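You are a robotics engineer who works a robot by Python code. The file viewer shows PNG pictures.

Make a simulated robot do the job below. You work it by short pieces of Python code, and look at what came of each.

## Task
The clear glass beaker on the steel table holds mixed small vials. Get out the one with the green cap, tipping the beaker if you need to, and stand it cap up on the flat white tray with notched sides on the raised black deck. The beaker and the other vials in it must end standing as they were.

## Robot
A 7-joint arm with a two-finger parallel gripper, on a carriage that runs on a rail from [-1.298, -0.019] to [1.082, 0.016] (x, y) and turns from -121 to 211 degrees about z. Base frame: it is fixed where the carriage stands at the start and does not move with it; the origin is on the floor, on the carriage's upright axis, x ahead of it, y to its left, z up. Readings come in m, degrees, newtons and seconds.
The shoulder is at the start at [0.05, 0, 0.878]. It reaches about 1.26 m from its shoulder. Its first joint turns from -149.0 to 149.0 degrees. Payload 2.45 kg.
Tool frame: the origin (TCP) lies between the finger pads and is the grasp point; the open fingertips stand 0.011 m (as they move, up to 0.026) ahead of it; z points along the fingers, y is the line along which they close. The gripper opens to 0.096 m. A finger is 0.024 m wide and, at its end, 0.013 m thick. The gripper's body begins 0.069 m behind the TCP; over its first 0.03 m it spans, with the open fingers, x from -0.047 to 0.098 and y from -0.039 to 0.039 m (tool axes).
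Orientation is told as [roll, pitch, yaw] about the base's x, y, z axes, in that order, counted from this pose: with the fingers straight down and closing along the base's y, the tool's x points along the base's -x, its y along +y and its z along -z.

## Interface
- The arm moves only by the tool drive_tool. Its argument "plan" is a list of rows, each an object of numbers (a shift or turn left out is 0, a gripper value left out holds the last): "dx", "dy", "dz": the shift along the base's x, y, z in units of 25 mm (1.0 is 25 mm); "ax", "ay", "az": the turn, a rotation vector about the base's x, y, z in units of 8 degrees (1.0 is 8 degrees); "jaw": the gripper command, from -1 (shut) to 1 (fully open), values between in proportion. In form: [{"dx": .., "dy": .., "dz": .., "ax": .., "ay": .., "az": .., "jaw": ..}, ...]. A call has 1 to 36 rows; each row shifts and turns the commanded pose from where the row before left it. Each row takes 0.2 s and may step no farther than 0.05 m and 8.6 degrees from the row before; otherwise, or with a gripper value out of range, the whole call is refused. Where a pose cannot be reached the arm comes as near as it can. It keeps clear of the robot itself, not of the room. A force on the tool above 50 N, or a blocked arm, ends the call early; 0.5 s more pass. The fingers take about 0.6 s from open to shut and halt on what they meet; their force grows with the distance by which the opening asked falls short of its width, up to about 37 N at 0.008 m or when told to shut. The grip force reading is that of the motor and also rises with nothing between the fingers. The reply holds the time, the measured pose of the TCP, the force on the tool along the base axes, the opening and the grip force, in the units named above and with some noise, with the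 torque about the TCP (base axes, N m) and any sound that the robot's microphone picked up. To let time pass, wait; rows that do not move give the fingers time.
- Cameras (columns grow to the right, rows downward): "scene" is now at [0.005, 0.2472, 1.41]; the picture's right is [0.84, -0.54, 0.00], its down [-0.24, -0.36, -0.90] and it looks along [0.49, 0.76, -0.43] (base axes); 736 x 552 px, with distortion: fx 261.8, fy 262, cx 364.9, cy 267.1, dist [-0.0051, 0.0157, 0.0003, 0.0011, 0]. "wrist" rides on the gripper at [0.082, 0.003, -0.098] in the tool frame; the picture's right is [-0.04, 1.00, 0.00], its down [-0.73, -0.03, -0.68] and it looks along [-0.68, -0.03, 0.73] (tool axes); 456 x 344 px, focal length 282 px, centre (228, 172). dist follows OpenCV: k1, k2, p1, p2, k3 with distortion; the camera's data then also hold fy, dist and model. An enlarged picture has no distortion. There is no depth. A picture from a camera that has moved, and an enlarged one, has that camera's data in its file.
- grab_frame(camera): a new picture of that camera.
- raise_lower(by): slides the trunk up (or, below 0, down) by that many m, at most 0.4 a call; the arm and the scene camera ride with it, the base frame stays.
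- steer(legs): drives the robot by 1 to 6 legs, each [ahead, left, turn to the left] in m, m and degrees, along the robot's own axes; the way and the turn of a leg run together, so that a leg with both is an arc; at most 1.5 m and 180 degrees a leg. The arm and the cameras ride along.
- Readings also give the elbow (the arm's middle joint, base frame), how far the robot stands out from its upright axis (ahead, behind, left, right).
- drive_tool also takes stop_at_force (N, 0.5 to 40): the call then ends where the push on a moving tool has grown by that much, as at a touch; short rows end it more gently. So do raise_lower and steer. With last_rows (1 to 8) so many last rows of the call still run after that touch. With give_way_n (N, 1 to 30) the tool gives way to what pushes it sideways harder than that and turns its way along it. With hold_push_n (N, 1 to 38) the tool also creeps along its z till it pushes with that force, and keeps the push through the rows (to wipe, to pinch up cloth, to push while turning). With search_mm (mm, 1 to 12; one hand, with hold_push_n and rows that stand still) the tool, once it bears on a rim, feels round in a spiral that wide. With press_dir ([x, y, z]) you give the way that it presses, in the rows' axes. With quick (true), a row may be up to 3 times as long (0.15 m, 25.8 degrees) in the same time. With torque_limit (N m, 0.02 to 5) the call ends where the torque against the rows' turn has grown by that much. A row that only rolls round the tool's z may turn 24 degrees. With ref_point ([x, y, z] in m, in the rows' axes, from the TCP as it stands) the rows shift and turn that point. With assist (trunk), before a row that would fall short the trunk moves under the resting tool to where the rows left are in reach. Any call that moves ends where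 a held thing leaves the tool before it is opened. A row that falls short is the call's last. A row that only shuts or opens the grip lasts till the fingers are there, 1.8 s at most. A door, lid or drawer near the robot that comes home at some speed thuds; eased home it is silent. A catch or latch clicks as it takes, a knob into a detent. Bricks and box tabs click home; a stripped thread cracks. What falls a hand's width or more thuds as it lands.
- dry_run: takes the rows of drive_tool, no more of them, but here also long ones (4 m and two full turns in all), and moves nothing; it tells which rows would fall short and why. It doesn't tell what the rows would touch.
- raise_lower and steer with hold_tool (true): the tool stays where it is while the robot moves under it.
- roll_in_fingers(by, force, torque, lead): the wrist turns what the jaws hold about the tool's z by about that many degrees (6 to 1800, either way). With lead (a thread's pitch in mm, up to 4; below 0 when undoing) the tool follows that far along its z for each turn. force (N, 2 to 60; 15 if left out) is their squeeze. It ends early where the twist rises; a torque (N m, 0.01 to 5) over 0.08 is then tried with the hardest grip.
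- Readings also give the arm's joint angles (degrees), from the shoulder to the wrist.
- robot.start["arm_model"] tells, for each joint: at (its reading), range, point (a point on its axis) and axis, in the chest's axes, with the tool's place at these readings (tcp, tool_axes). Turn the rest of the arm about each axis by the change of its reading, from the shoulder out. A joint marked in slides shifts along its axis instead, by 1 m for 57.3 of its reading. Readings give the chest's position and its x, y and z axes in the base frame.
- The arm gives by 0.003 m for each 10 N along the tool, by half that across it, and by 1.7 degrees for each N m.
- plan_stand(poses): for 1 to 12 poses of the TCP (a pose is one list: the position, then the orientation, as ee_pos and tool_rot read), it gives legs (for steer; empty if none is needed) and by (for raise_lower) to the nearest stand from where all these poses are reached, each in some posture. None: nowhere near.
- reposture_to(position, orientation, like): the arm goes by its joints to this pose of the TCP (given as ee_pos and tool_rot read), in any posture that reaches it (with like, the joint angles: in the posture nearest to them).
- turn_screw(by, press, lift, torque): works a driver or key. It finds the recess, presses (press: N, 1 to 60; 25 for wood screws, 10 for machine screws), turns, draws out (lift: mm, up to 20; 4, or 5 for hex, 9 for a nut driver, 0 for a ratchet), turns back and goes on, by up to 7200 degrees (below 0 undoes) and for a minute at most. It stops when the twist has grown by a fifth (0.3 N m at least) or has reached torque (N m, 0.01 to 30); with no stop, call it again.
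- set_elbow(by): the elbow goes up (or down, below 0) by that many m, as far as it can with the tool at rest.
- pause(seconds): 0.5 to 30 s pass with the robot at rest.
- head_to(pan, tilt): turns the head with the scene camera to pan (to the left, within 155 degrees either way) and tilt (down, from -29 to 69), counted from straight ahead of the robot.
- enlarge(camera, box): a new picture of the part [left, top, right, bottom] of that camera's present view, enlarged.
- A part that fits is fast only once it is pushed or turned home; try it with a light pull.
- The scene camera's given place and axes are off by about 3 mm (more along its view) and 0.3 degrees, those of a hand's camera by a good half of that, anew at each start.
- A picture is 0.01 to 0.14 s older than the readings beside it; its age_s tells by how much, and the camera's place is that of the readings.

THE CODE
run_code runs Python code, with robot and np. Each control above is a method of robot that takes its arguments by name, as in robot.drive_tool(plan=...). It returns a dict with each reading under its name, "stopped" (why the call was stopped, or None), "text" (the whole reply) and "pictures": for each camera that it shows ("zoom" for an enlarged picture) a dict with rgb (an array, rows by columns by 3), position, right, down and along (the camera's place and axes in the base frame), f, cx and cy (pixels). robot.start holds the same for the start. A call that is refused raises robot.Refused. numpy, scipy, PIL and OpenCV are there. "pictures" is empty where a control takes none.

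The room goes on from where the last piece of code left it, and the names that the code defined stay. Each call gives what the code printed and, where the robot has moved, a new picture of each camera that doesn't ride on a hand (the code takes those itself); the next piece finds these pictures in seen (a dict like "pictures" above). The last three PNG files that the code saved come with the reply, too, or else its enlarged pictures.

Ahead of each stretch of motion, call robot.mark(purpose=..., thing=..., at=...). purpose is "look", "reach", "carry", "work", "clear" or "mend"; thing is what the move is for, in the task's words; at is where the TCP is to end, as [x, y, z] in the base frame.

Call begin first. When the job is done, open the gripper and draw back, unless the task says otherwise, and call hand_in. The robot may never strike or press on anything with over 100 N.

Request:
begin()

```text
The code runs in /workdir/runs/start0.
clock: 0.0
ee_pos: [0.6842, 0.3317, 0.9994]
tool_rot: [0.0, -0.1, 0.0]
wrist_force: [0.4, 0.1, 0.0]
ft_torque: [0.03, -0.01, -0.02]
width: 0.0959
grip_force: 0.0
joint angles: [-27.6, 115.3, 9.5, 9.5, 0.0, -115.2, 27.6]
elbow: [0.6045, 0.2904, 1.175]
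trunk travel left (down, up): [-0.383, 0.327]
robot x, y, heading: [0.003, 0.0002, 0.0]
stands out: [1.293, 1.51, 0.402, 0.218]
chest position: [-0.0002, 0.0003, 0.8788]
chest axes: [[1.0, 0.0, 0.0], [0.0, 1.0, 0.0], [0.0, 0.0, 1.0]]
head pan, tilt: [57.1, 25.7]
at 0 s; pictures: scene
```

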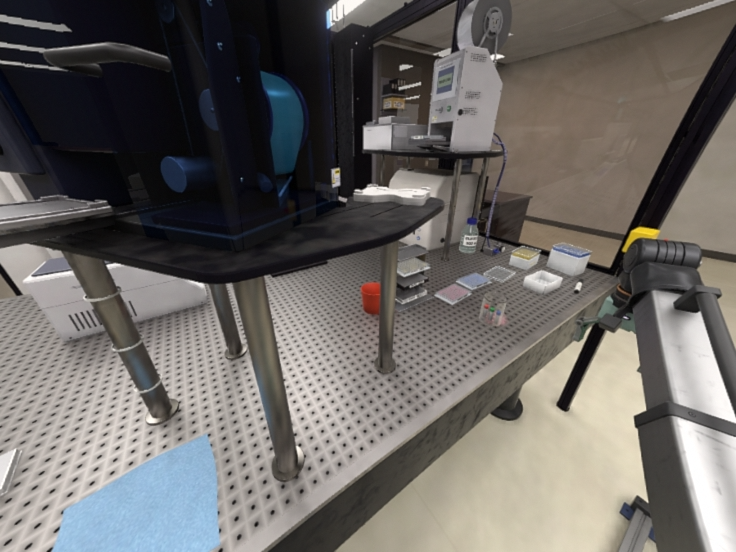

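```python
from PIL import Image
import json
print(robot.start.keys())
for k,v in robot.start.items():
    if k not in('pictures',): print(k, v)
def save(p,name,s=1):
    im=Image.fromarray(p['rgb'])
    if s!=1: im=im.resize((int(im.width*s),int(im.height*s)),Image.LANCZOS)
    im.save(name)
def meta(p): return {k:v for k,v in p.items() if k!='rgb'}
S0=robot.start['pictures']['scene']; print(meta(S0))
z1=robot.enlarge(camera='scene',box=[455,280,535,340])['pictures']['zoom']; save(z1,'z1.png'); print(meta(z1), z1['rgb'].shape)
z2=robot.enlarge(camera='scene',box=[335,150,455,240])['pictures']['zoom']; save(z2,'z2.png'); print(meta(z2))
w=robot.grab_frame(camera='wrist')['pictures']['wrist']; save(w,'w.png',2); print(meta(w))
```

```text
dict_keys(['stopped', 'text', 'clock', 'ee_pos', 'tool_rot', 'wrist_force', 'ft_torque', 'width', 'grip_force', 'joint angles', 'elbow', 'trunk travel left (down, up)', 'robot x, y, heading', 'stands out', 'chest position', 'chest axes', 'head pan, tilt', 'pictures', 'arm_model'])
stopped None
text clock: 0.0
ee_pos: [0.6842, 0.3317, 0.9994]
tool_rot: [0.0, -0.1, 0.0]
wrist_force: [0.4, 0.1, 0.0]
ft_torque: [0.03, -0.01, -0.02]
width: 0.0959
grip_force: 0.0
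joint angles: [-27.6, 115.3, 9.5, 9.5, 0.0, -115.2, 27.6]
elbow: [0.6045, 0.2904, 1.175]
trunk travel left (down, up): [-0.383, 0.327]
robot x, y, heading: [0.003, 0.0002, 0.0]
stands out: [1.293, 1.51, 0.402, 0.218]
chest position: [-0.0002, 0.0003, 0.8788]
chest axes: [[1.0, 0.0, 0.0], [0.0, 1.0, 0.0], [0.0, 0.0, 1.0]]
head pan, tilt: [57.1, 25.7]
clock 0.0
ee_pos [0.6842, 0.3317, 0.9994]
tool_rot [0.0, -0.1, 0.0]
wrist_force [0.4, 0.1, 0.0]
ft_torque [0.03, -0.01, -0.02]
width 0.0959
grip_force 0.0
joint angles [-27.6, 115.3, 9.5, 9.5, 0.0, -115.2, 27.6]
elbow [0.6045, 0.2904, 1.175]
trunk travel left (down, up) [-0.383, 0.327]
robot x, y, heading [0.003, 0.0002, 0.0]
stands out [1.293, 1.51, 0.402, 0.218]
chest position [-0.0002, 0.0003, 0.8788]
chest axes [[1.0, 0.0, 0.0], [0.0, 1.0, 0.0], [0.0, 0.0, 1.0]]
head pan, tilt [57.1, 25.7]
arm_model {'at': [-27.63, 115.28, 9.51, 9.51, 0.0, -115.16, 27.63], 'range': [[-147.0, 147.0], [38.0, 138.0], [0.0, 17.0], [0.0, 17.0], [-164.0, 164.0], [-115.0, 115.0], [-172.0, 172.0]], 'point': [[0.05, 0.0, -0.13], [0.05, 0.0, 0.0], [0.4554, 0.2122, 0.2161], [0.6044, 0.2902, 0.2955], [0.6044, 0.2902, 0.2955], [0.6845, 0.3322, 0.3382], [0.6846, 0.3322, 0.2732]], 'axis': [[0.0, 0.0, -1.0], [0.4638, -0.886, 0.0], [0.8011, 0.4194, 0.427], [0.8011, 0.4194, 0.427], [0.8011, 0.4194, 0.427], [0.4638, -0.886, 0.0], [0.0018, 0.0009, -1.0]], 'slides': [False, False, True, True, False, False, False], 'tcp': [0.6849, 0.3323, 0.1216], 'tool_axes': [[-1.0, 0.0, -0.0018], [0.0, 1.0, 0.0009], [0.0018, 0.0009, -1.0]]}
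{'position': array([0.005 , 0.2472, 1.41  ]), 'right': array([ 0.8398, -0.5429,  0.    ]), 'down': array([-0.2355, -0.3643, -0.901 ]), 'along': array([ 0.4892,  0.7567, -0.4338]), 'f': 261.8, 'cx': 364.9, 'cy': 267.1, 'fy': 262.0, 'dist': array([-0.0051,  0.0157,  0.0003,  0.0011,  0.    ]), 'model': 'radial', 'age_s': 0.025}
{'position': array([0.005 , 0.2472, 1.41  ]), 'right': array([ 0.8398, -0.5429,  0.    ]), 'down': array([-0.2355, -0.3643, -0.901 ]), 'along': array([ 0.4892,  0.7567, -0.4338]), 'f': 2401.9, 'cx': -822.9, 'cy': -117.9, 'age_s': 0.025} (550, 736, 3)
{'position': array([0.005 , 0.2472, 1.41  ]), 'right': array([ 0.8398, -0.5429,  0.    ]), 'down': array([-0.2355, -0.3643, -0.901 ]), 'along': array([ 0.4892,  0.7567, -0.4338]), 'f': 1599.8, 'cx': 184.4, 'cy': 715.6, 'age_s': 0.025}
{'position': array([0.603 , 0.337 , 1.0982]), 'right': array([0.0403, 0.9992, 0.0013]), 'down': array([ 0.7323, -0.0304,  0.6803]), 'along': array([ 0.6798, -0.0265, -0.7329]), 'f': 282.4, 'cx': 228.0, 'cy': 172.0, 'age_s': 0.032}
at 0 s; pictures: z1.png, z2.png, w.png
```

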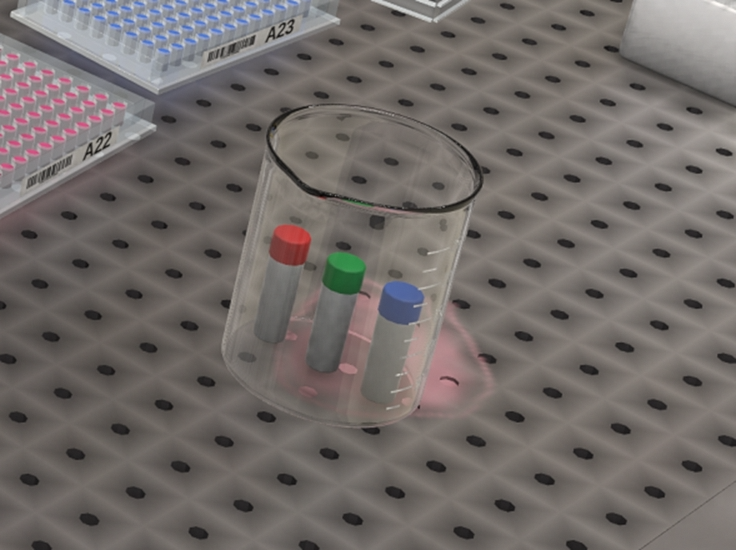

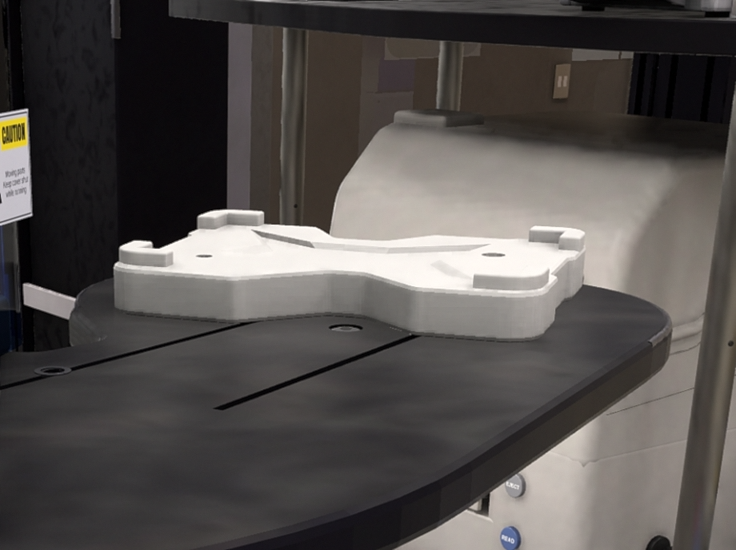

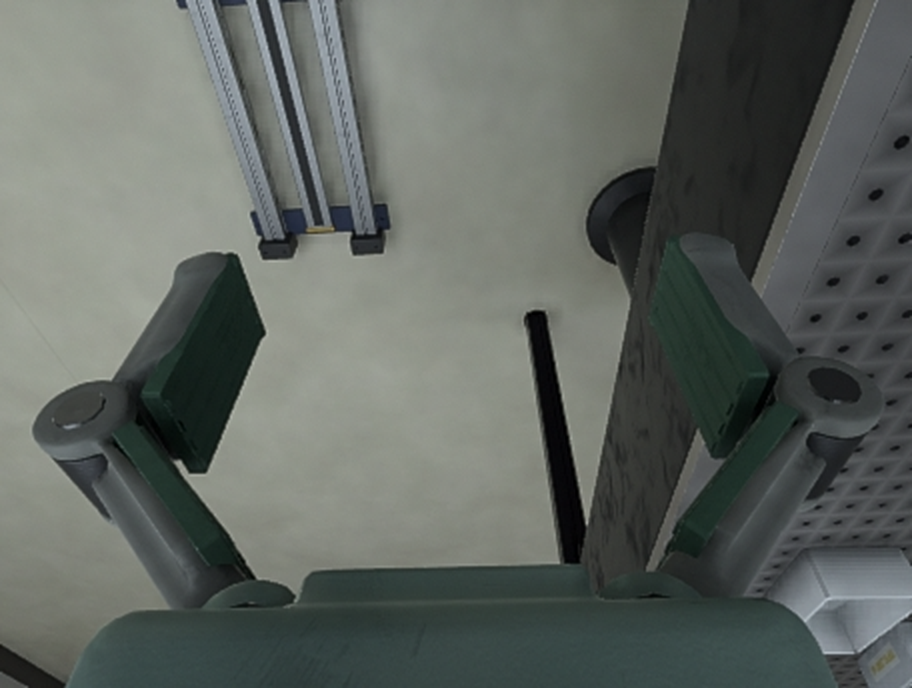

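```python
z3=robot.enlarge(camera='scene',box=[420,210,660,390])['pictures']['zoom']; save(z3,'z3.png',1.5); print(meta(z3), z3['rgb'].shape)
z4=robot.enlarge(camera='scene',box=[505,245,625,335])['pictures']['zoom']; save(z4,'z4.png',1.5); print(meta(z4))
z5=robot.enlarge(camera='wrist',box=[336,224,456,344])['pictures']['zoom']; save(z5,'z5.png',2); print(meta(z5), z5['rgb'].shape)
```

```text
{'position': array([0.005 , 0.2472, 1.41  ]), 'right': array([ 0.8398, -0.5429,  0.    ]), 'down': array([-0.2355, -0.3643, -0.901 ]), 'along': array([ 0.4892,  0.7567, -0.4338]), 'f': 801.8, 'cx': -158.7, 'cy': 174.6, 'age_s': 0.025} (550, 736, 3)
{'position': array([0.005 , 0.2472, 1.41  ]), 'right': array([ 0.8398, -0.5429,  0.    ]), 'down': array([-0.2355, -0.3643, -0.901 ]), 'along': array([ 0.4892,  0.7567, -0.4338]), 'f': 1604.2, 'cx': -846.8, 'cy': 135.1, 'age_s': 0.025}
{'position': array([0.603 , 0.337 , 1.0982]), 'right': array([0.0403, 0.9992, 0.0013]), 'down': array([ 0.7323, -0.0304,  0.6803]), 'along': array([ 0.6798, -0.0265, -0.7329]), 'f': 809.6, 'cx': -197.6, 'cy': -149.1, 'age_s': 0.032} (344, 456, 3)
at 0 s; pictures: z3.png, z4.png, z5.png
```

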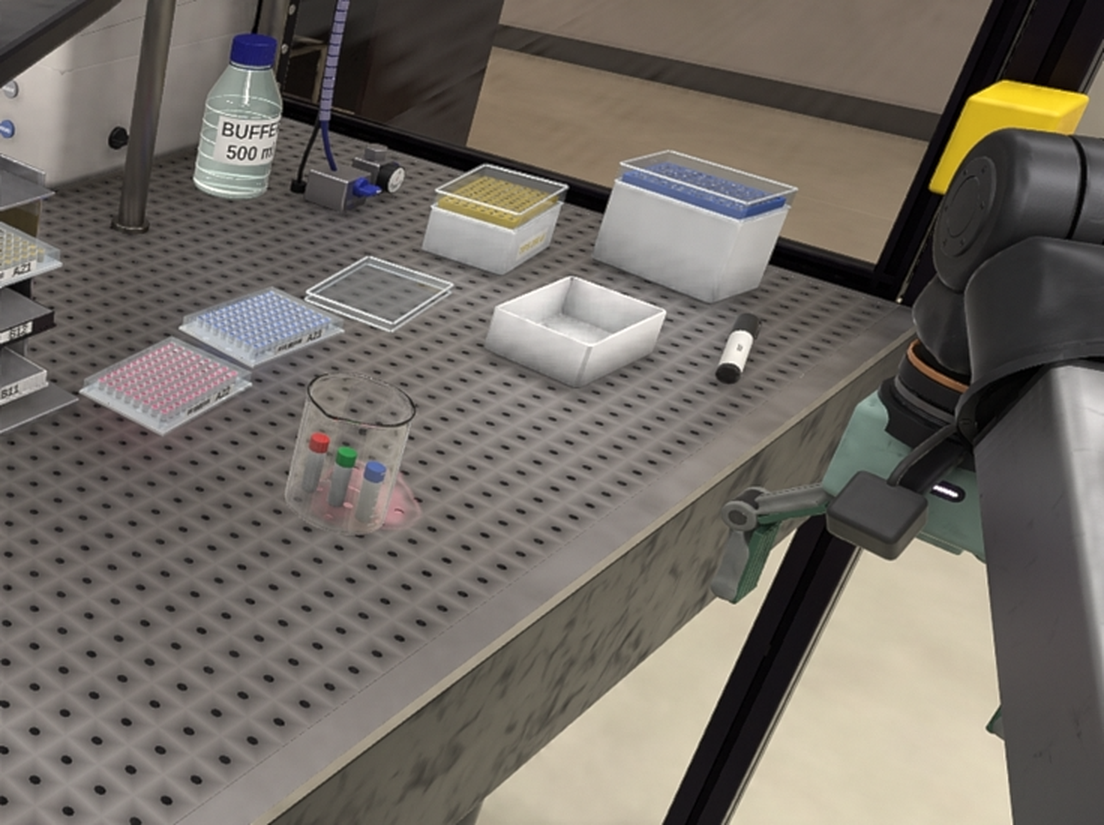

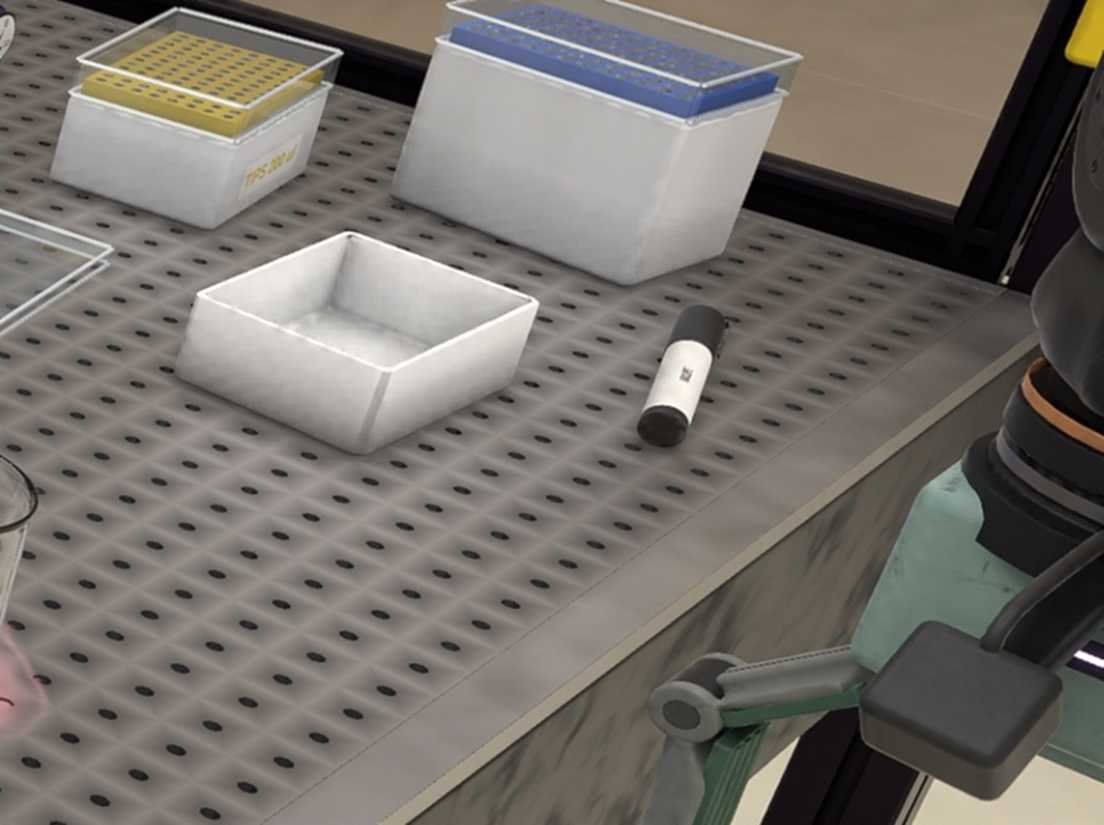

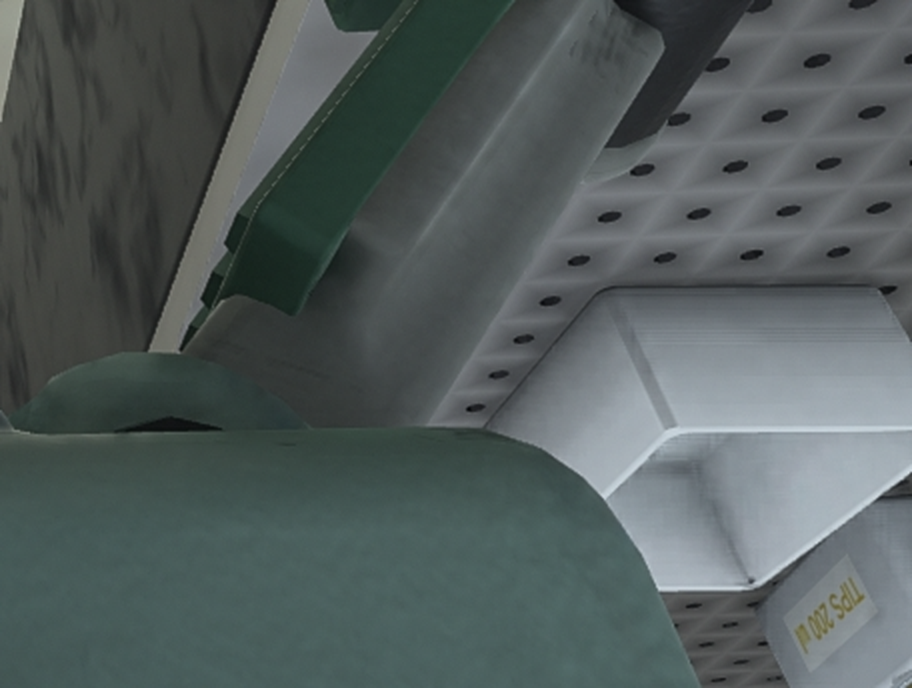

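```python
import cv2
def ray(p,u,v):
    if 'dist' in p:
        K=np.array([[p['f'],0,p['cx']],[0,p.get('fy',p['f']),p['cy']],[0,0,1]])
        x,y=cv2.undistortPoints(np.array([[[u,v]]],float),K,np.array(p['dist']))[0,0]
    else:
        x=(u-p['cx'])/p['f']; y=(v-p['cy'])/p['f']
    d=np.array(p['along'])+x*np.array(p['right'])+y*np.array(p['down'])
    return np.array(p['position']),d/np.linalg.norm(d)
def proj(p,X):
    X=np.atleast_2d(X)-np.array(p['position'])
    c=np.c_[X@p['right'],X@p['down'],X@p['along']]
    if 'dist' in p:
        K=np.array([[p['f'],0,p['cx']],[0,p.get('fy',p['f']),p['cy']],[0,0,1]])
        return cv2.projectPoints(c,np.zeros(3),np.zeros(3),K,np.array(p['dist']))[0][:,0]
    return np.c_[p['cx']+p['f']*c[:,0]/c[:,2],p['cy']+p['f']*c[:,1]/c[:,2]]
def tri(*rays):
    A=np.zeros((3,3));b=np.zeros(3)
    for o,d in rays:
        M=np.eye(3)-np.outer(d,d);A+=M;b+=M@o
    X=np.linalg.solve(A,b)
    return X,[np.linalg.norm(np.cross(X-o,d)) for o,d in rays]
def onz(p,u,v,z):
    o,d=ray(p,u,v); return o+d*(z-o[2])/d[2]
np.set_printoptions(precision=4,suppress=True)
print(tri(ray(z4,387/1.5,370/1.5),ray(z5,672/2,432/2)))
print(tri(ray(z4,362/1.5,453/1.5),ray(z5,605/2,289/2)))
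print(tri(ray(z4,350/1.5,233/1.5),ray(z5,755/2,588/2)))
print(tri(ray(z4,176/1.5,372/1.5),ray(z5,877/2,288/2)))
```

```text
(array([1.0485, 0.6024, 0.9163]), [np.float64(0.0008110866991781842), np.float64(0.0008110866991783944)])
(array([1.0417, 0.5988, 0.88  ]), [np.float64(0.0011260315298680609), np.float64(0.0011260315298679139)])
(array([1.1669, 0.675 , 0.9167]), [np.float64(0.0014242777136623157), np.float64(0.0014242777136627962)])
(array([1.0542, 0.682 , 0.8751]), [np.float64(0.0010683052613482847), np.float64(0.0010683052613480637)])
at 0 s; pictures: none, as the robot has not moved
```

```python
ZT=0.879
z1=robot.enlarge(camera='scene',box=[470,290,520,330])['pictures']['zoom']; save(z1,'z1.png',1.6); print(meta(z1), z1['rgb'].shape)
def rect(p,z,x0,x1,y0,y1,res=0.001):
    xs=np.arange(x0,x1,res); ys=np.arange(y1,y0,-res)
    X,Y=np.meshgrid(xs,ys)
    P=np.c_[X.ravel(),Y.ravel(),np.full(X.size,z)]
    uv=proj(p,P).reshape(X.shape+(2,)).astype(np.float32)
    return cv2.remap(p['rgb'],uv[...,0],uv[...,1],cv2.INTER_CUBIC)
Image.fromarray(rect(z3,ZT,0.4,1.3,0.4,1.1,0.001)).save('r.png')
Image.fromarray(rect(S0,ZT,-0.3,1.5,0.3,1.5,0.002)).save('r2.png')
```

```text
{'position': array([0.005 , 0.2472, 1.41  ]), 'right': array([ 0.8398, -0.5429,  0.    ]), 'down': array([-0.2355, -0.3643, -0.901 ]), 'along': array([ 0.4892,  0.7567, -0.4338]), 'f': 3605.3, 'cx': -1420.0, 'cy': -314.1, 'age_s': 0.025} (550, 736, 3)
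at 0 s; pictures: z1.png, r.png, r2.png
```

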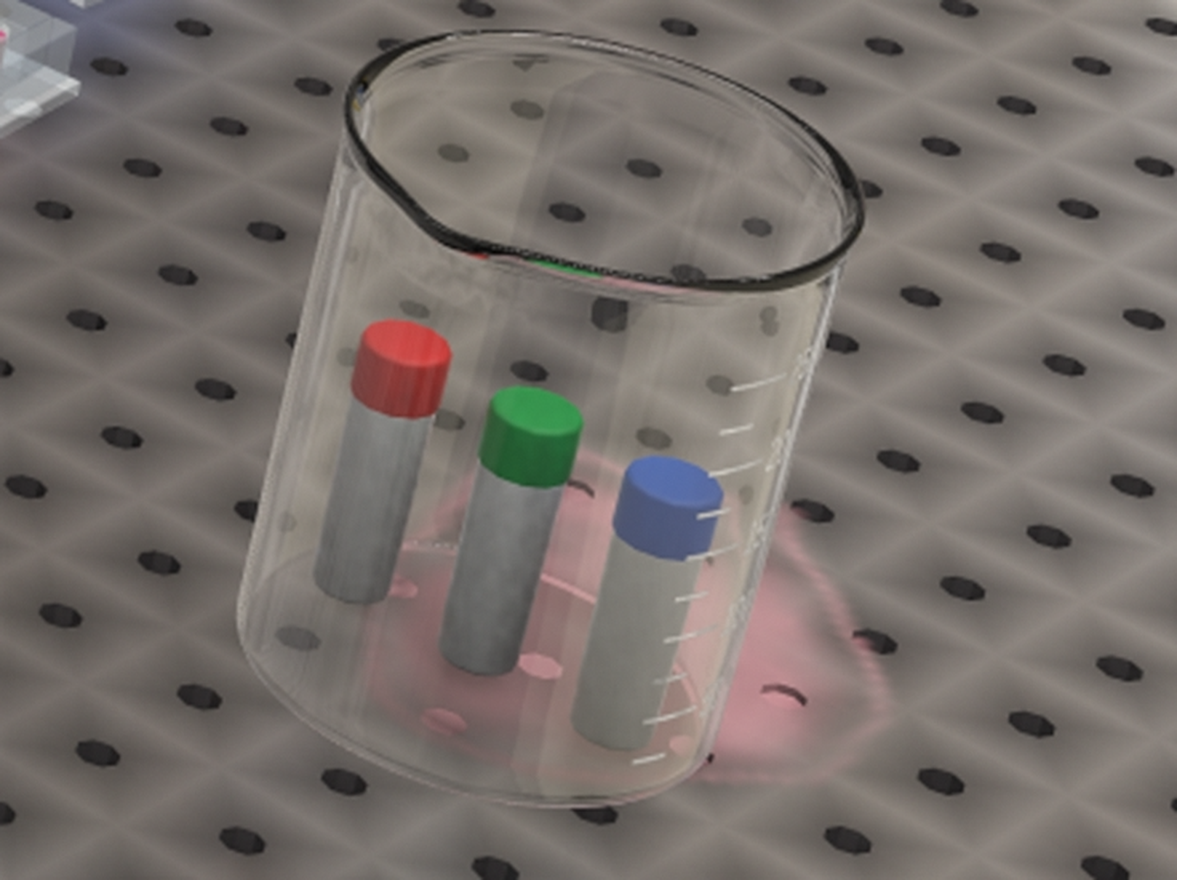

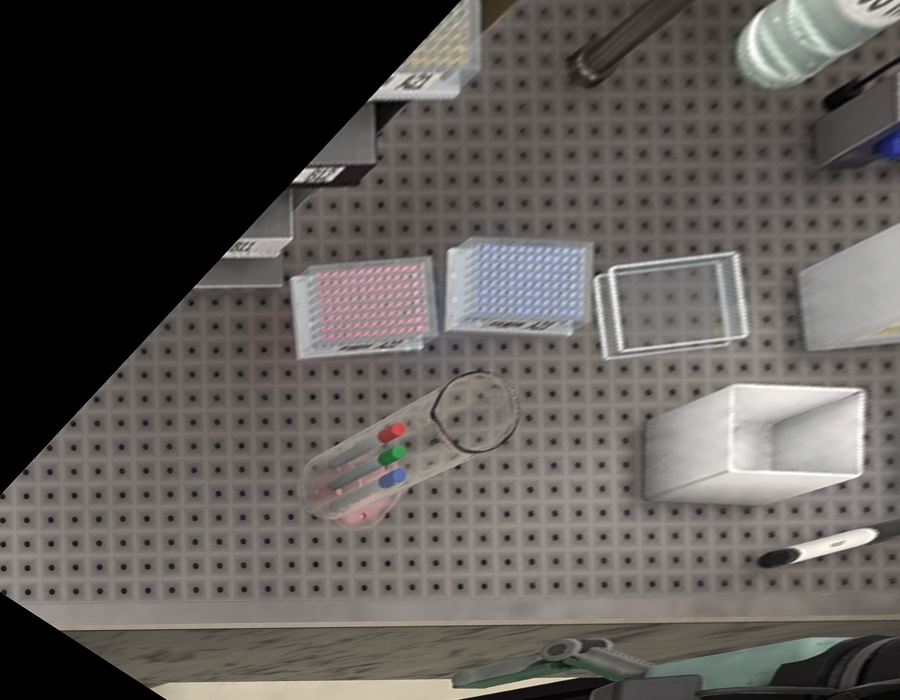

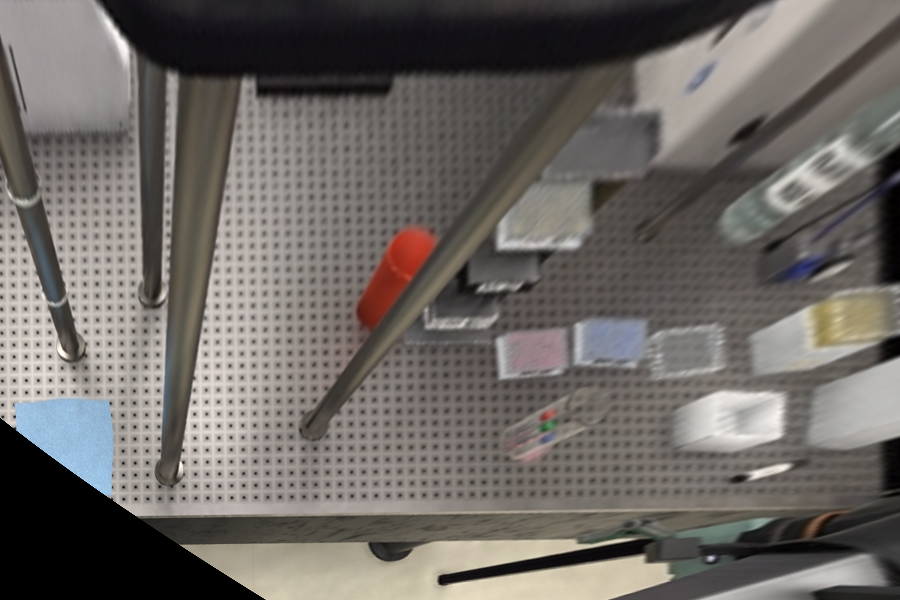

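```python
from scipy.optimize import least_squares
s=1.6
rim=np.array([(349,105),(362,72),(400,48),(450,35),(520,33),(600,45),(680,68),(760,102),(820,145),(850,185),(859,215),(845,248),(800,275),(740,286),(680,282),(600,270)])/s
base=np.array([(238,620),(250,665),(290,712),(350,752),(420,782),(500,802),(570,807),(640,798),(690,778)])/s
def res(q):
    cx,cy,R,H,Rb=q
    r=[np.linalg.norm(onz(z1,u,v,ZT+H)[:2]-[cx,cy])-R for u,v in rim]
    r+=[np.linalg.norm(onz(z1,u,v,ZT+0.002)[:2]-[cx,cy])-Rb for u,v in base]
    return r
f=least_squares(res,[0.735,0.615,0.035,0.09,0.035]);print(f.x,np.round(f.fun,4))
for n,top,bot,wt,wb in [('red',(406,345),(354,580),((362,340),(451,352)),((315,575),(393,585))),('green',(536,412),(480,650),((490,405),(583,420)),((441,643),(519,657))),('blue',(674,483),(612,723),((626,475),(723,492)),((572,716),(653,730)))]:
    B=onz(z1,bot[0]/s,bot[1]/s,ZT+0.003)
    o,d=ray(z1,top[0]/s,top[1]/s)
    T,e=tri((o,d),(B,np.array([0,0,1.])))
    D=(T-o)@z1['along']
    print(n,B,T,e,np.linalg.norm(np.subtract(*wt))/s*D/z1['f']*0.9,np.linalg.norm(onz(z1,wt[0][0]/s,wt[0][1]/s,T[2])-onz(z1,wt[1][0]/s,wt[1][1]/s,T[2])),np.linalg.norm(onz(z1,wb[0][0]/s,wb[0][1]/s,B[2])-onz(z1,wb[1][0]/s,wb[1][1]/s,B[2])))
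```

```text
[0.726  0.6115 0.0331 0.0917 0.0324] [-0.0001  0.0002  0.0003  0.0006  0.0005 -0.0001 -0.0006 -0.0003 -0.0004
 -0.0004  0.      0.0003  0.0006  0.0006 -0.0004 -0.0008 -0.0004 -0.0001
  0.0001  0.0001 -0.     -0.     -0.0002 -0.      0.0007]
red [0.7295 0.6336 0.882 ] [0.7294 0.6338 0.9244] [np.float64(0.0003003302050398325), np.float64(0.0003003302050395322)] 0.012016243846856425 0.012320484976218708 0.011098726556148615
green [0.73   0.6127 0.882 ] [0.7298 0.613  0.9244] [np.float64(0.00028237131566749145), np.float64(0.0002823713156676191)] 0.012374983219370224 0.01249869423677276 0.010722975903502092
blue [0.7304 0.5916 0.882 ] [0.7304 0.5918 0.9244] [np.float64(0.0001432375358129013), np.float64(0.0001432375358129223)] 0.012695213274536736 0.012681294099317938 0.01088666053462202
at 0 s; pictures: none, as the robot has not moved
```

```python
z6=robot.enlarge(camera='scene',box=[565,295,645,355])['pictures']['zoom']; save(z6,'z6.png',1.5); print(meta(z6))
z7=robot.enlarge(camera='wrist',box=[256,105,456,315])['pictures']['zoom']; save(z7,'z7.png',2.5); print(meta(z7), z7['rgb'].shape)
z8=robot.enlarge(camera='wrist',box=[0,105,200,315])['pictures']['zoom']; save(z8,'z8.png',2.5); print(meta(z8), z8['rgb'].shape)
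```

```text
{'position': array([0.005 , 0.2472, 1.41  ]), 'right': array([ 0.8398, -0.5429,  0.    ]), 'down': array([-0.2355, -0.3643, -0.901 ]), 'along': array([ 0.4892,  0.7567, -0.4338]), 'f': 2405.2, 'cx': -1809.7, 'cy': -251.6, 'age_s': 0.025}
{'position': array([0.603 , 0.337 , 1.0982]), 'right': array([0.0403, 0.9992, 0.0013]), 'down': array([ 0.7323, -0.0304,  0.6803]), 'along': array([ 0.6798, -0.0265, -0.7329]), 'f': 462.6, 'cx': 82.5, 'cy': 109.8, 'age_s': 0.032} (344, 456, 3)
{'position': array([0.603 , 0.337 , 1.0982]), 'right': array([0.0403, 0.9992, 0.0013]), 'down': array([ 0.7323, -0.0304,  0.6803]), 'along': array([ 0.6798, -0.0265, -0.7329]), 'f': 462.6, 'cx': 373.5, 'cy': 109.8, 'age_s': 0.032} (344, 456, 3)
at 0 s; pictures: z6.png, z7.png, z8.png
```

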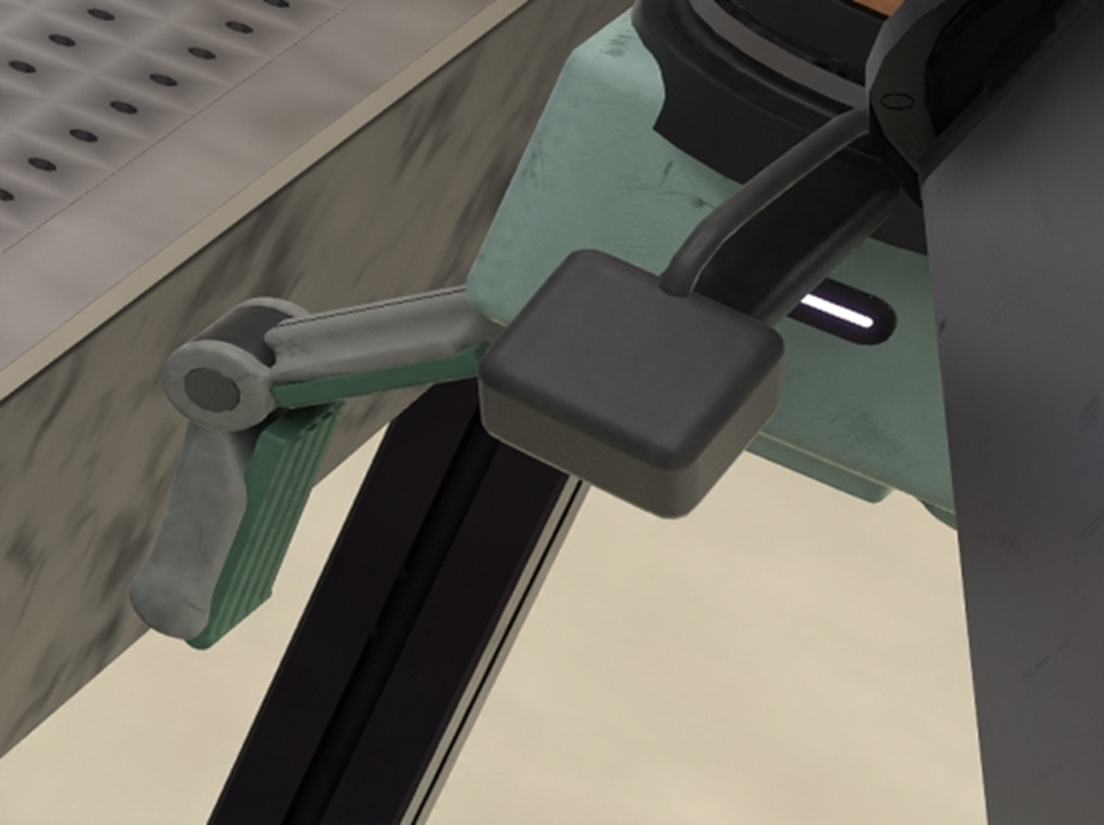

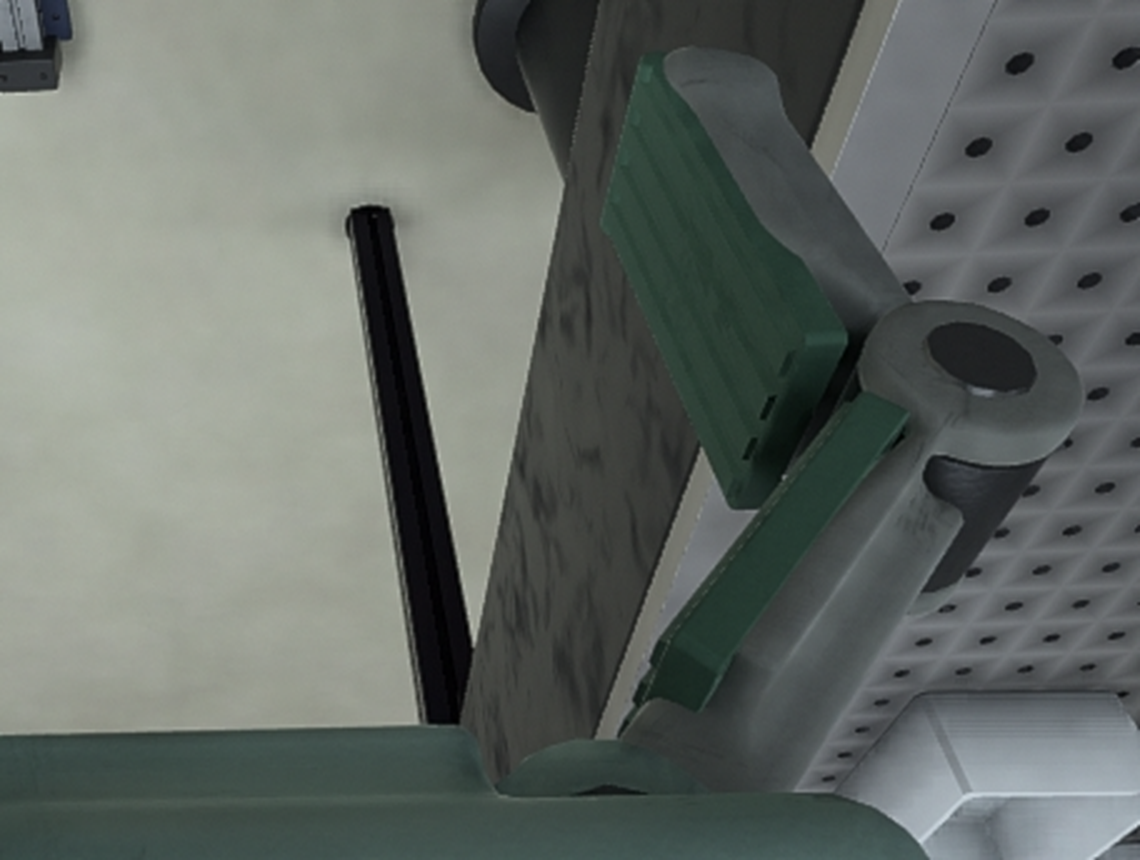

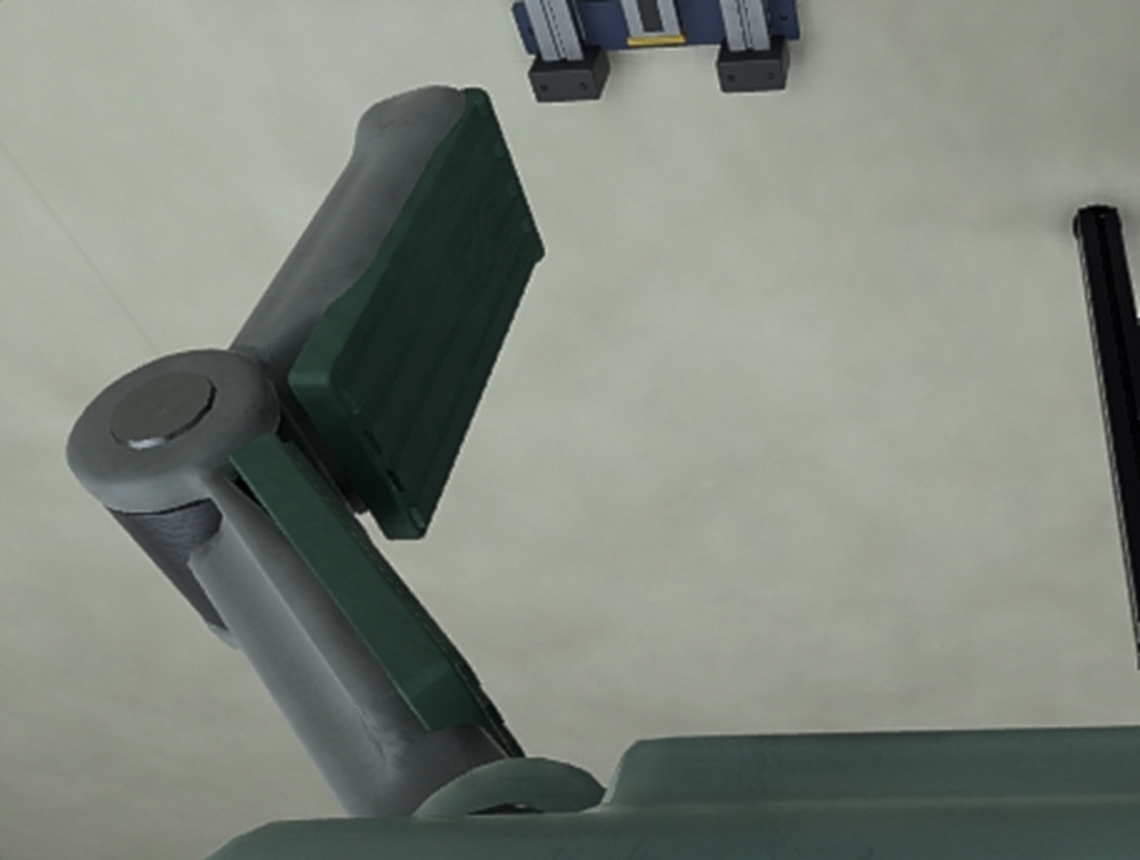

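```python
from scipy.spatial.transform import Rotation as Rot
from PIL import ImageDraw
R0=np.array([[-1,0,0],[0,1,0],[0,0,-1.]]).T
def toolR(rot): return Rot.from_euler('xyz',rot,degrees=True).as_matrix()@R0
def side(p,pos,rot,x=0.012,y0=-0.08,y1=0.08,zt0=-0.09,zt1=0.04,res=0.00015):
    R=toolR(rot); ys=np.arange(y0,y1,res); zs=np.arange(zt0,zt1,res)
    Y,Z=np.meshgrid(ys,zs)
    P=np.c_[np.full(Y.size,x),Y.ravel(),Z.ravel()]@R.T+np.array(pos)
    uv=proj(p,P).reshape(Y.shape+(2,)).astype(np.float32)
    a=cv2.remap(p['rgb'],uv[...,0],uv[...,1],cv2.INTER_CUBIC)
    a=(255*(a/255.)**0.7).astype(np.uint8)
    im=Image.fromarray(a); d=ImageDraw.Draw(im)
    for y in np.arange(np.ceil(y0*100),y1*100+.1):
        u=(y/100-y0)/res; d.line([(u,0),(u,im.height)],fill=(255,255,0),width=1); d.text((u+2,2),str(int(y*10)),fill=(255,0,0))
    for z in np.arange(np.ceil(zt0*100),zt1*100+.1):
        v=(z/100-zt0)/res; d.line([(0,v),(im.width,v)],fill=(255,255,0),width=1); d.text((2,v+2),str(int(z*10)),fill=(255,0,0))
    return im
st=robot.start
side(w,st['ee_pos'],st['tool_rot']).save('s1.png')
side(z6,st['ee_pos'],st['tool_rot']).save('s2.png')
R=toolR(st['tool_rot'])
for a,b in [((212,389),(982,357)),((200,648),(645,56)),((280,447),(812,337))]:
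    X,e=tri(ray(z6,a[0]/1.5,a[1]/1.5),ray(z7,b[0]/2.5,b[1]/2.5)); print((X-st['ee_pos'])@R,e)
```

```text
[ 0.021   0.0561 -0.044 ] [np.float64(0.0005948740871213408), np.float64(0.0005948740871215513)]
[0.0148 0.0466 0.0049] [np.float64(0.0017703507118979303), np.float64(0.0017703507118981198)]
[ 0.0193  0.0461 -0.0392] [np.float64(0.0014510791616317797), np.float64(0.001451079161631732)]
at 0 s; pictures: s1.png, s2.png
```

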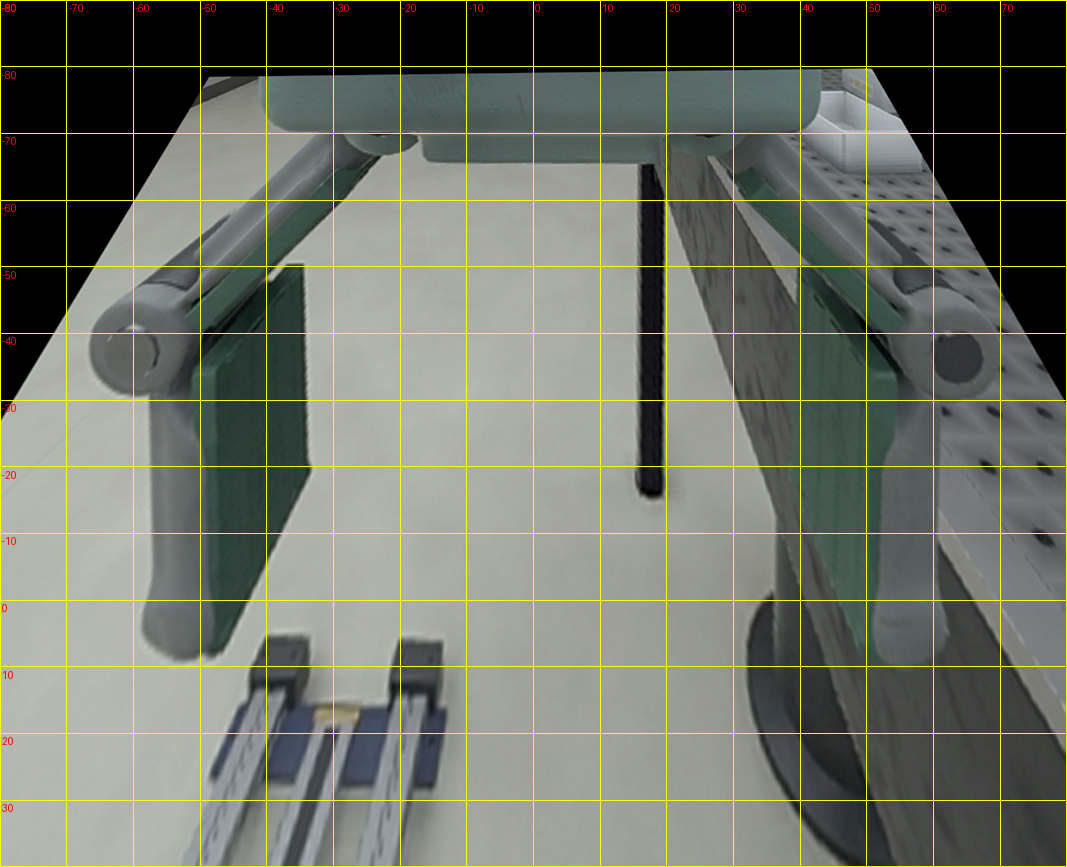

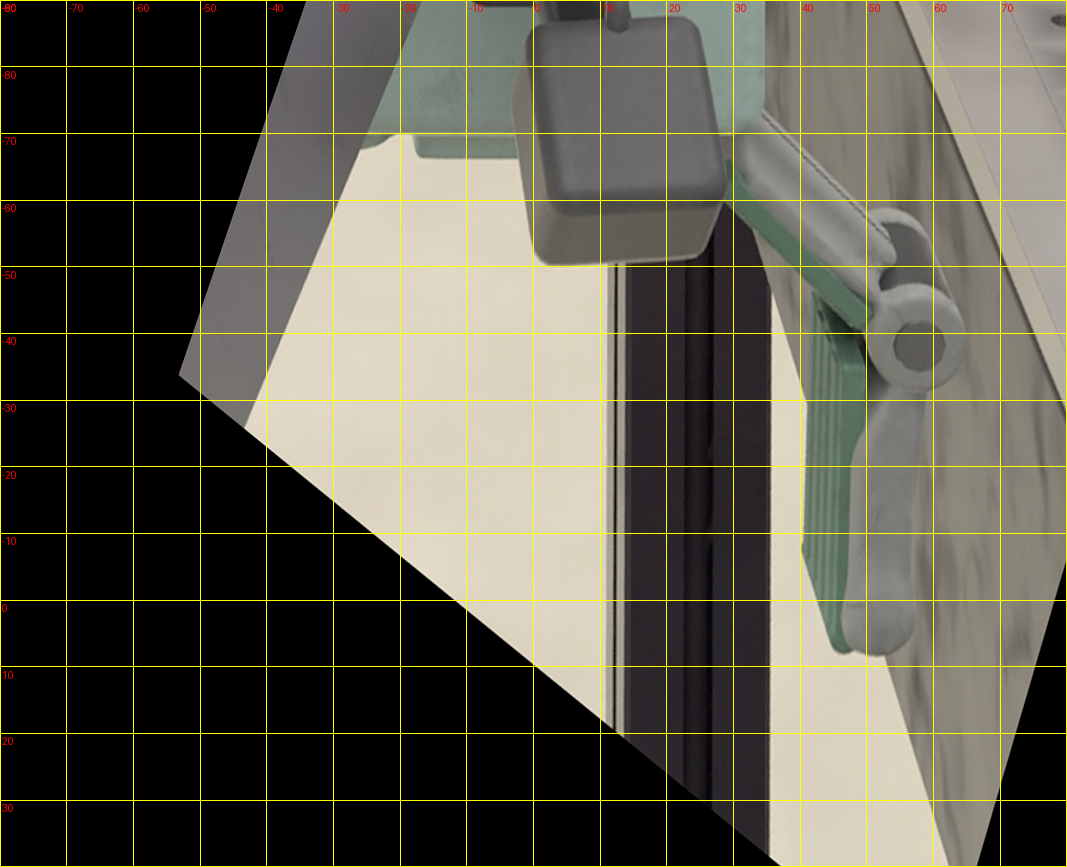

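```python
def jaw(wd): return float(np.clip(2*wd/0.096-1,-1,1))
CMD={'p':np.array([0.6847,0.3322,1.0000]),'R':Rot.from_euler('xyz',[0,-0.1,0],degrees=True)}
def ease(n):
    t=np.arange(n+1)/n; return t*t*(3-2*t)
def rows_path(P,Rs,W=None):
    rows=[]
    for i in range(1,len(P)):
        d=(P[i]-P[i-1])/0.025; a=(Rs[i]*Rs[i-1].inv()).as_rotvec(degrees=True)/8
        r=dict(dx=float(d[0]),dy=float(d[1]),dz=float(d[2]),ax=float(a[0]),ay=float(a[1]),az=float(a[2]))
        if W is not None and W[i] is not None: r['jaw']=jaw(W[i])
        rows.append(r)
    return rows
def bez(pts,s):
    pts=[np.array(p,float) for p in pts]
    while len(pts)>1: pts=[a*(1-s)+b*s for a,b in zip(pts,pts[1:])]
    return pts[0]
def mk(p1,rot1,n,via=(),w0=None,w1=None):
    S=ease(n); R1=Rot.from_euler('xyz',rot1,degrees=True); rv=(R1*CMD['R'].inv()).as_rotvec()
    P=[bez([CMD['p'],*via,p1],s) for s in S]; Rs=[Rot.from_rotvec(rv*s)*CMD['R'] for s in S]
    W=None if w1 is None else [(w1 if w0 is None else w0+(w1-w0)*s) for s in S]
    return rows_path(P,Rs,W),np.array(p1,float),R1
def show(r):
    print(r['text']); print('stopped',r['stopped'])
rows,p1,R1=mk([0.727,0.612,1.035],[0,0,91.4],18,via=[[0.71,0.52,1.06]],w0=0.096,w1=0.022)
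print(robot.dry_run(plan=rows)['text'])
```

```text
every row is in reach
at 0 s; pictures: scene
```

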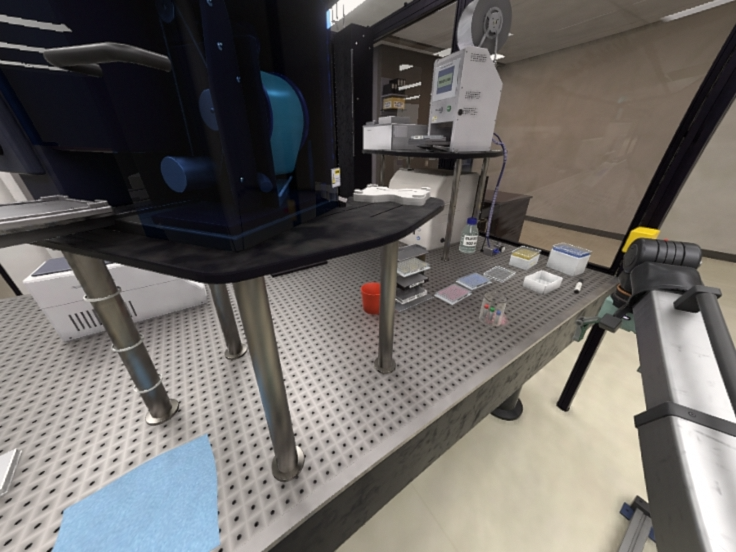

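```python
robot.mark(purpose='reach',thing='vial with the green cap',at=[0.727,0.612,1.035])
r=robot.drive_tool(plan=rows); CMD['p'],CMD['R']=p1,R1; show(r)
rA=r
wA=robot.grab_frame(camera='wrist')['pictures']['wrist']; save(wA,'w.png',2); print(meta(wA))
wAz=robot.enlarge(camera='wrist',box=[130,10,310,160])['pictures']['zoom']; save(wAz,'wz.png',2.5); print(meta(wAz))
sAz=robot.enlarge(camera='scene',box=[445,240,565,330])['pictures']['zoom']; save(sAz,'sz.png',1.6); print(meta(sAz))
```

```text
clock: 4.2
ee_pos: [0.7268, 0.6121, 1.0343]
tool_rot: [-0.2, 0.1, 91.4]
wrist_force: [-0.1, 0.4, -0.3]
ft_torque: [0.01, 0.02, -0.01]
width: 0.0212
grip_force: 0.0
joint angles: [-42.1, 112.2, 15.1, 15.1, -0.2, -112.1, -49.3]
elbow: [0.6578, 0.5514, 1.2124]
joints allow a turn about the tool's z of: [220.0, -120.0]
trunk travel left (down, up): [-0.383, 0.327]
robot x, y, heading: [0.003, 0.0002, 0.0]
stands out: [1.293, 1.51, 0.665, 0.218]
chest position: [-0.0002, 0.0003, 0.8788]
chest axes: [[1.0, 0.0, 0.0], [0.0, 1.0, 0.0], [0.0, 0.0, 1.0]]
head pan, tilt: [57.1, 25.7]
stopped None
{'position': array([0.7265, 0.5319, 1.1324]), 'right': array([-0.9999,  0.0166, -0.002 ]), 'down': array([0.0109, 0.736 , 0.6768]), 'along': array([ 0.0127,  0.6767, -0.7361]), 'f': 282.4, 'cx': 228.0, 'cy': 172.0, 'age_s': 0.033}
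{'position': array([0.7265, 0.5319, 1.1324]), 'right': array([-0.9999,  0.0166, -0.002 ]), 'down': array([0.0109, 0.736 , 0.6768]), 'along': array([ 0.0127,  0.6767, -0.7361]), 'f': 647.7, 'cx': 246.3, 'cy': 371.5, 'age_s': 0.033}
{'position': array([0.0049, 0.2472, 1.41  ]), 'right': array([ 0.8398, -0.5429,  0.    ]), 'down': array([-0.2355, -0.3643, -0.901 ]), 'along': array([ 0.4892,  0.7567, -0.4338]), 'f': 1602.7, 'cx': -486.5, 'cy': 165.5, 'age_s': 0.025}
at 4 s; pictures: scene, w.png, wz.png, sz.png
```

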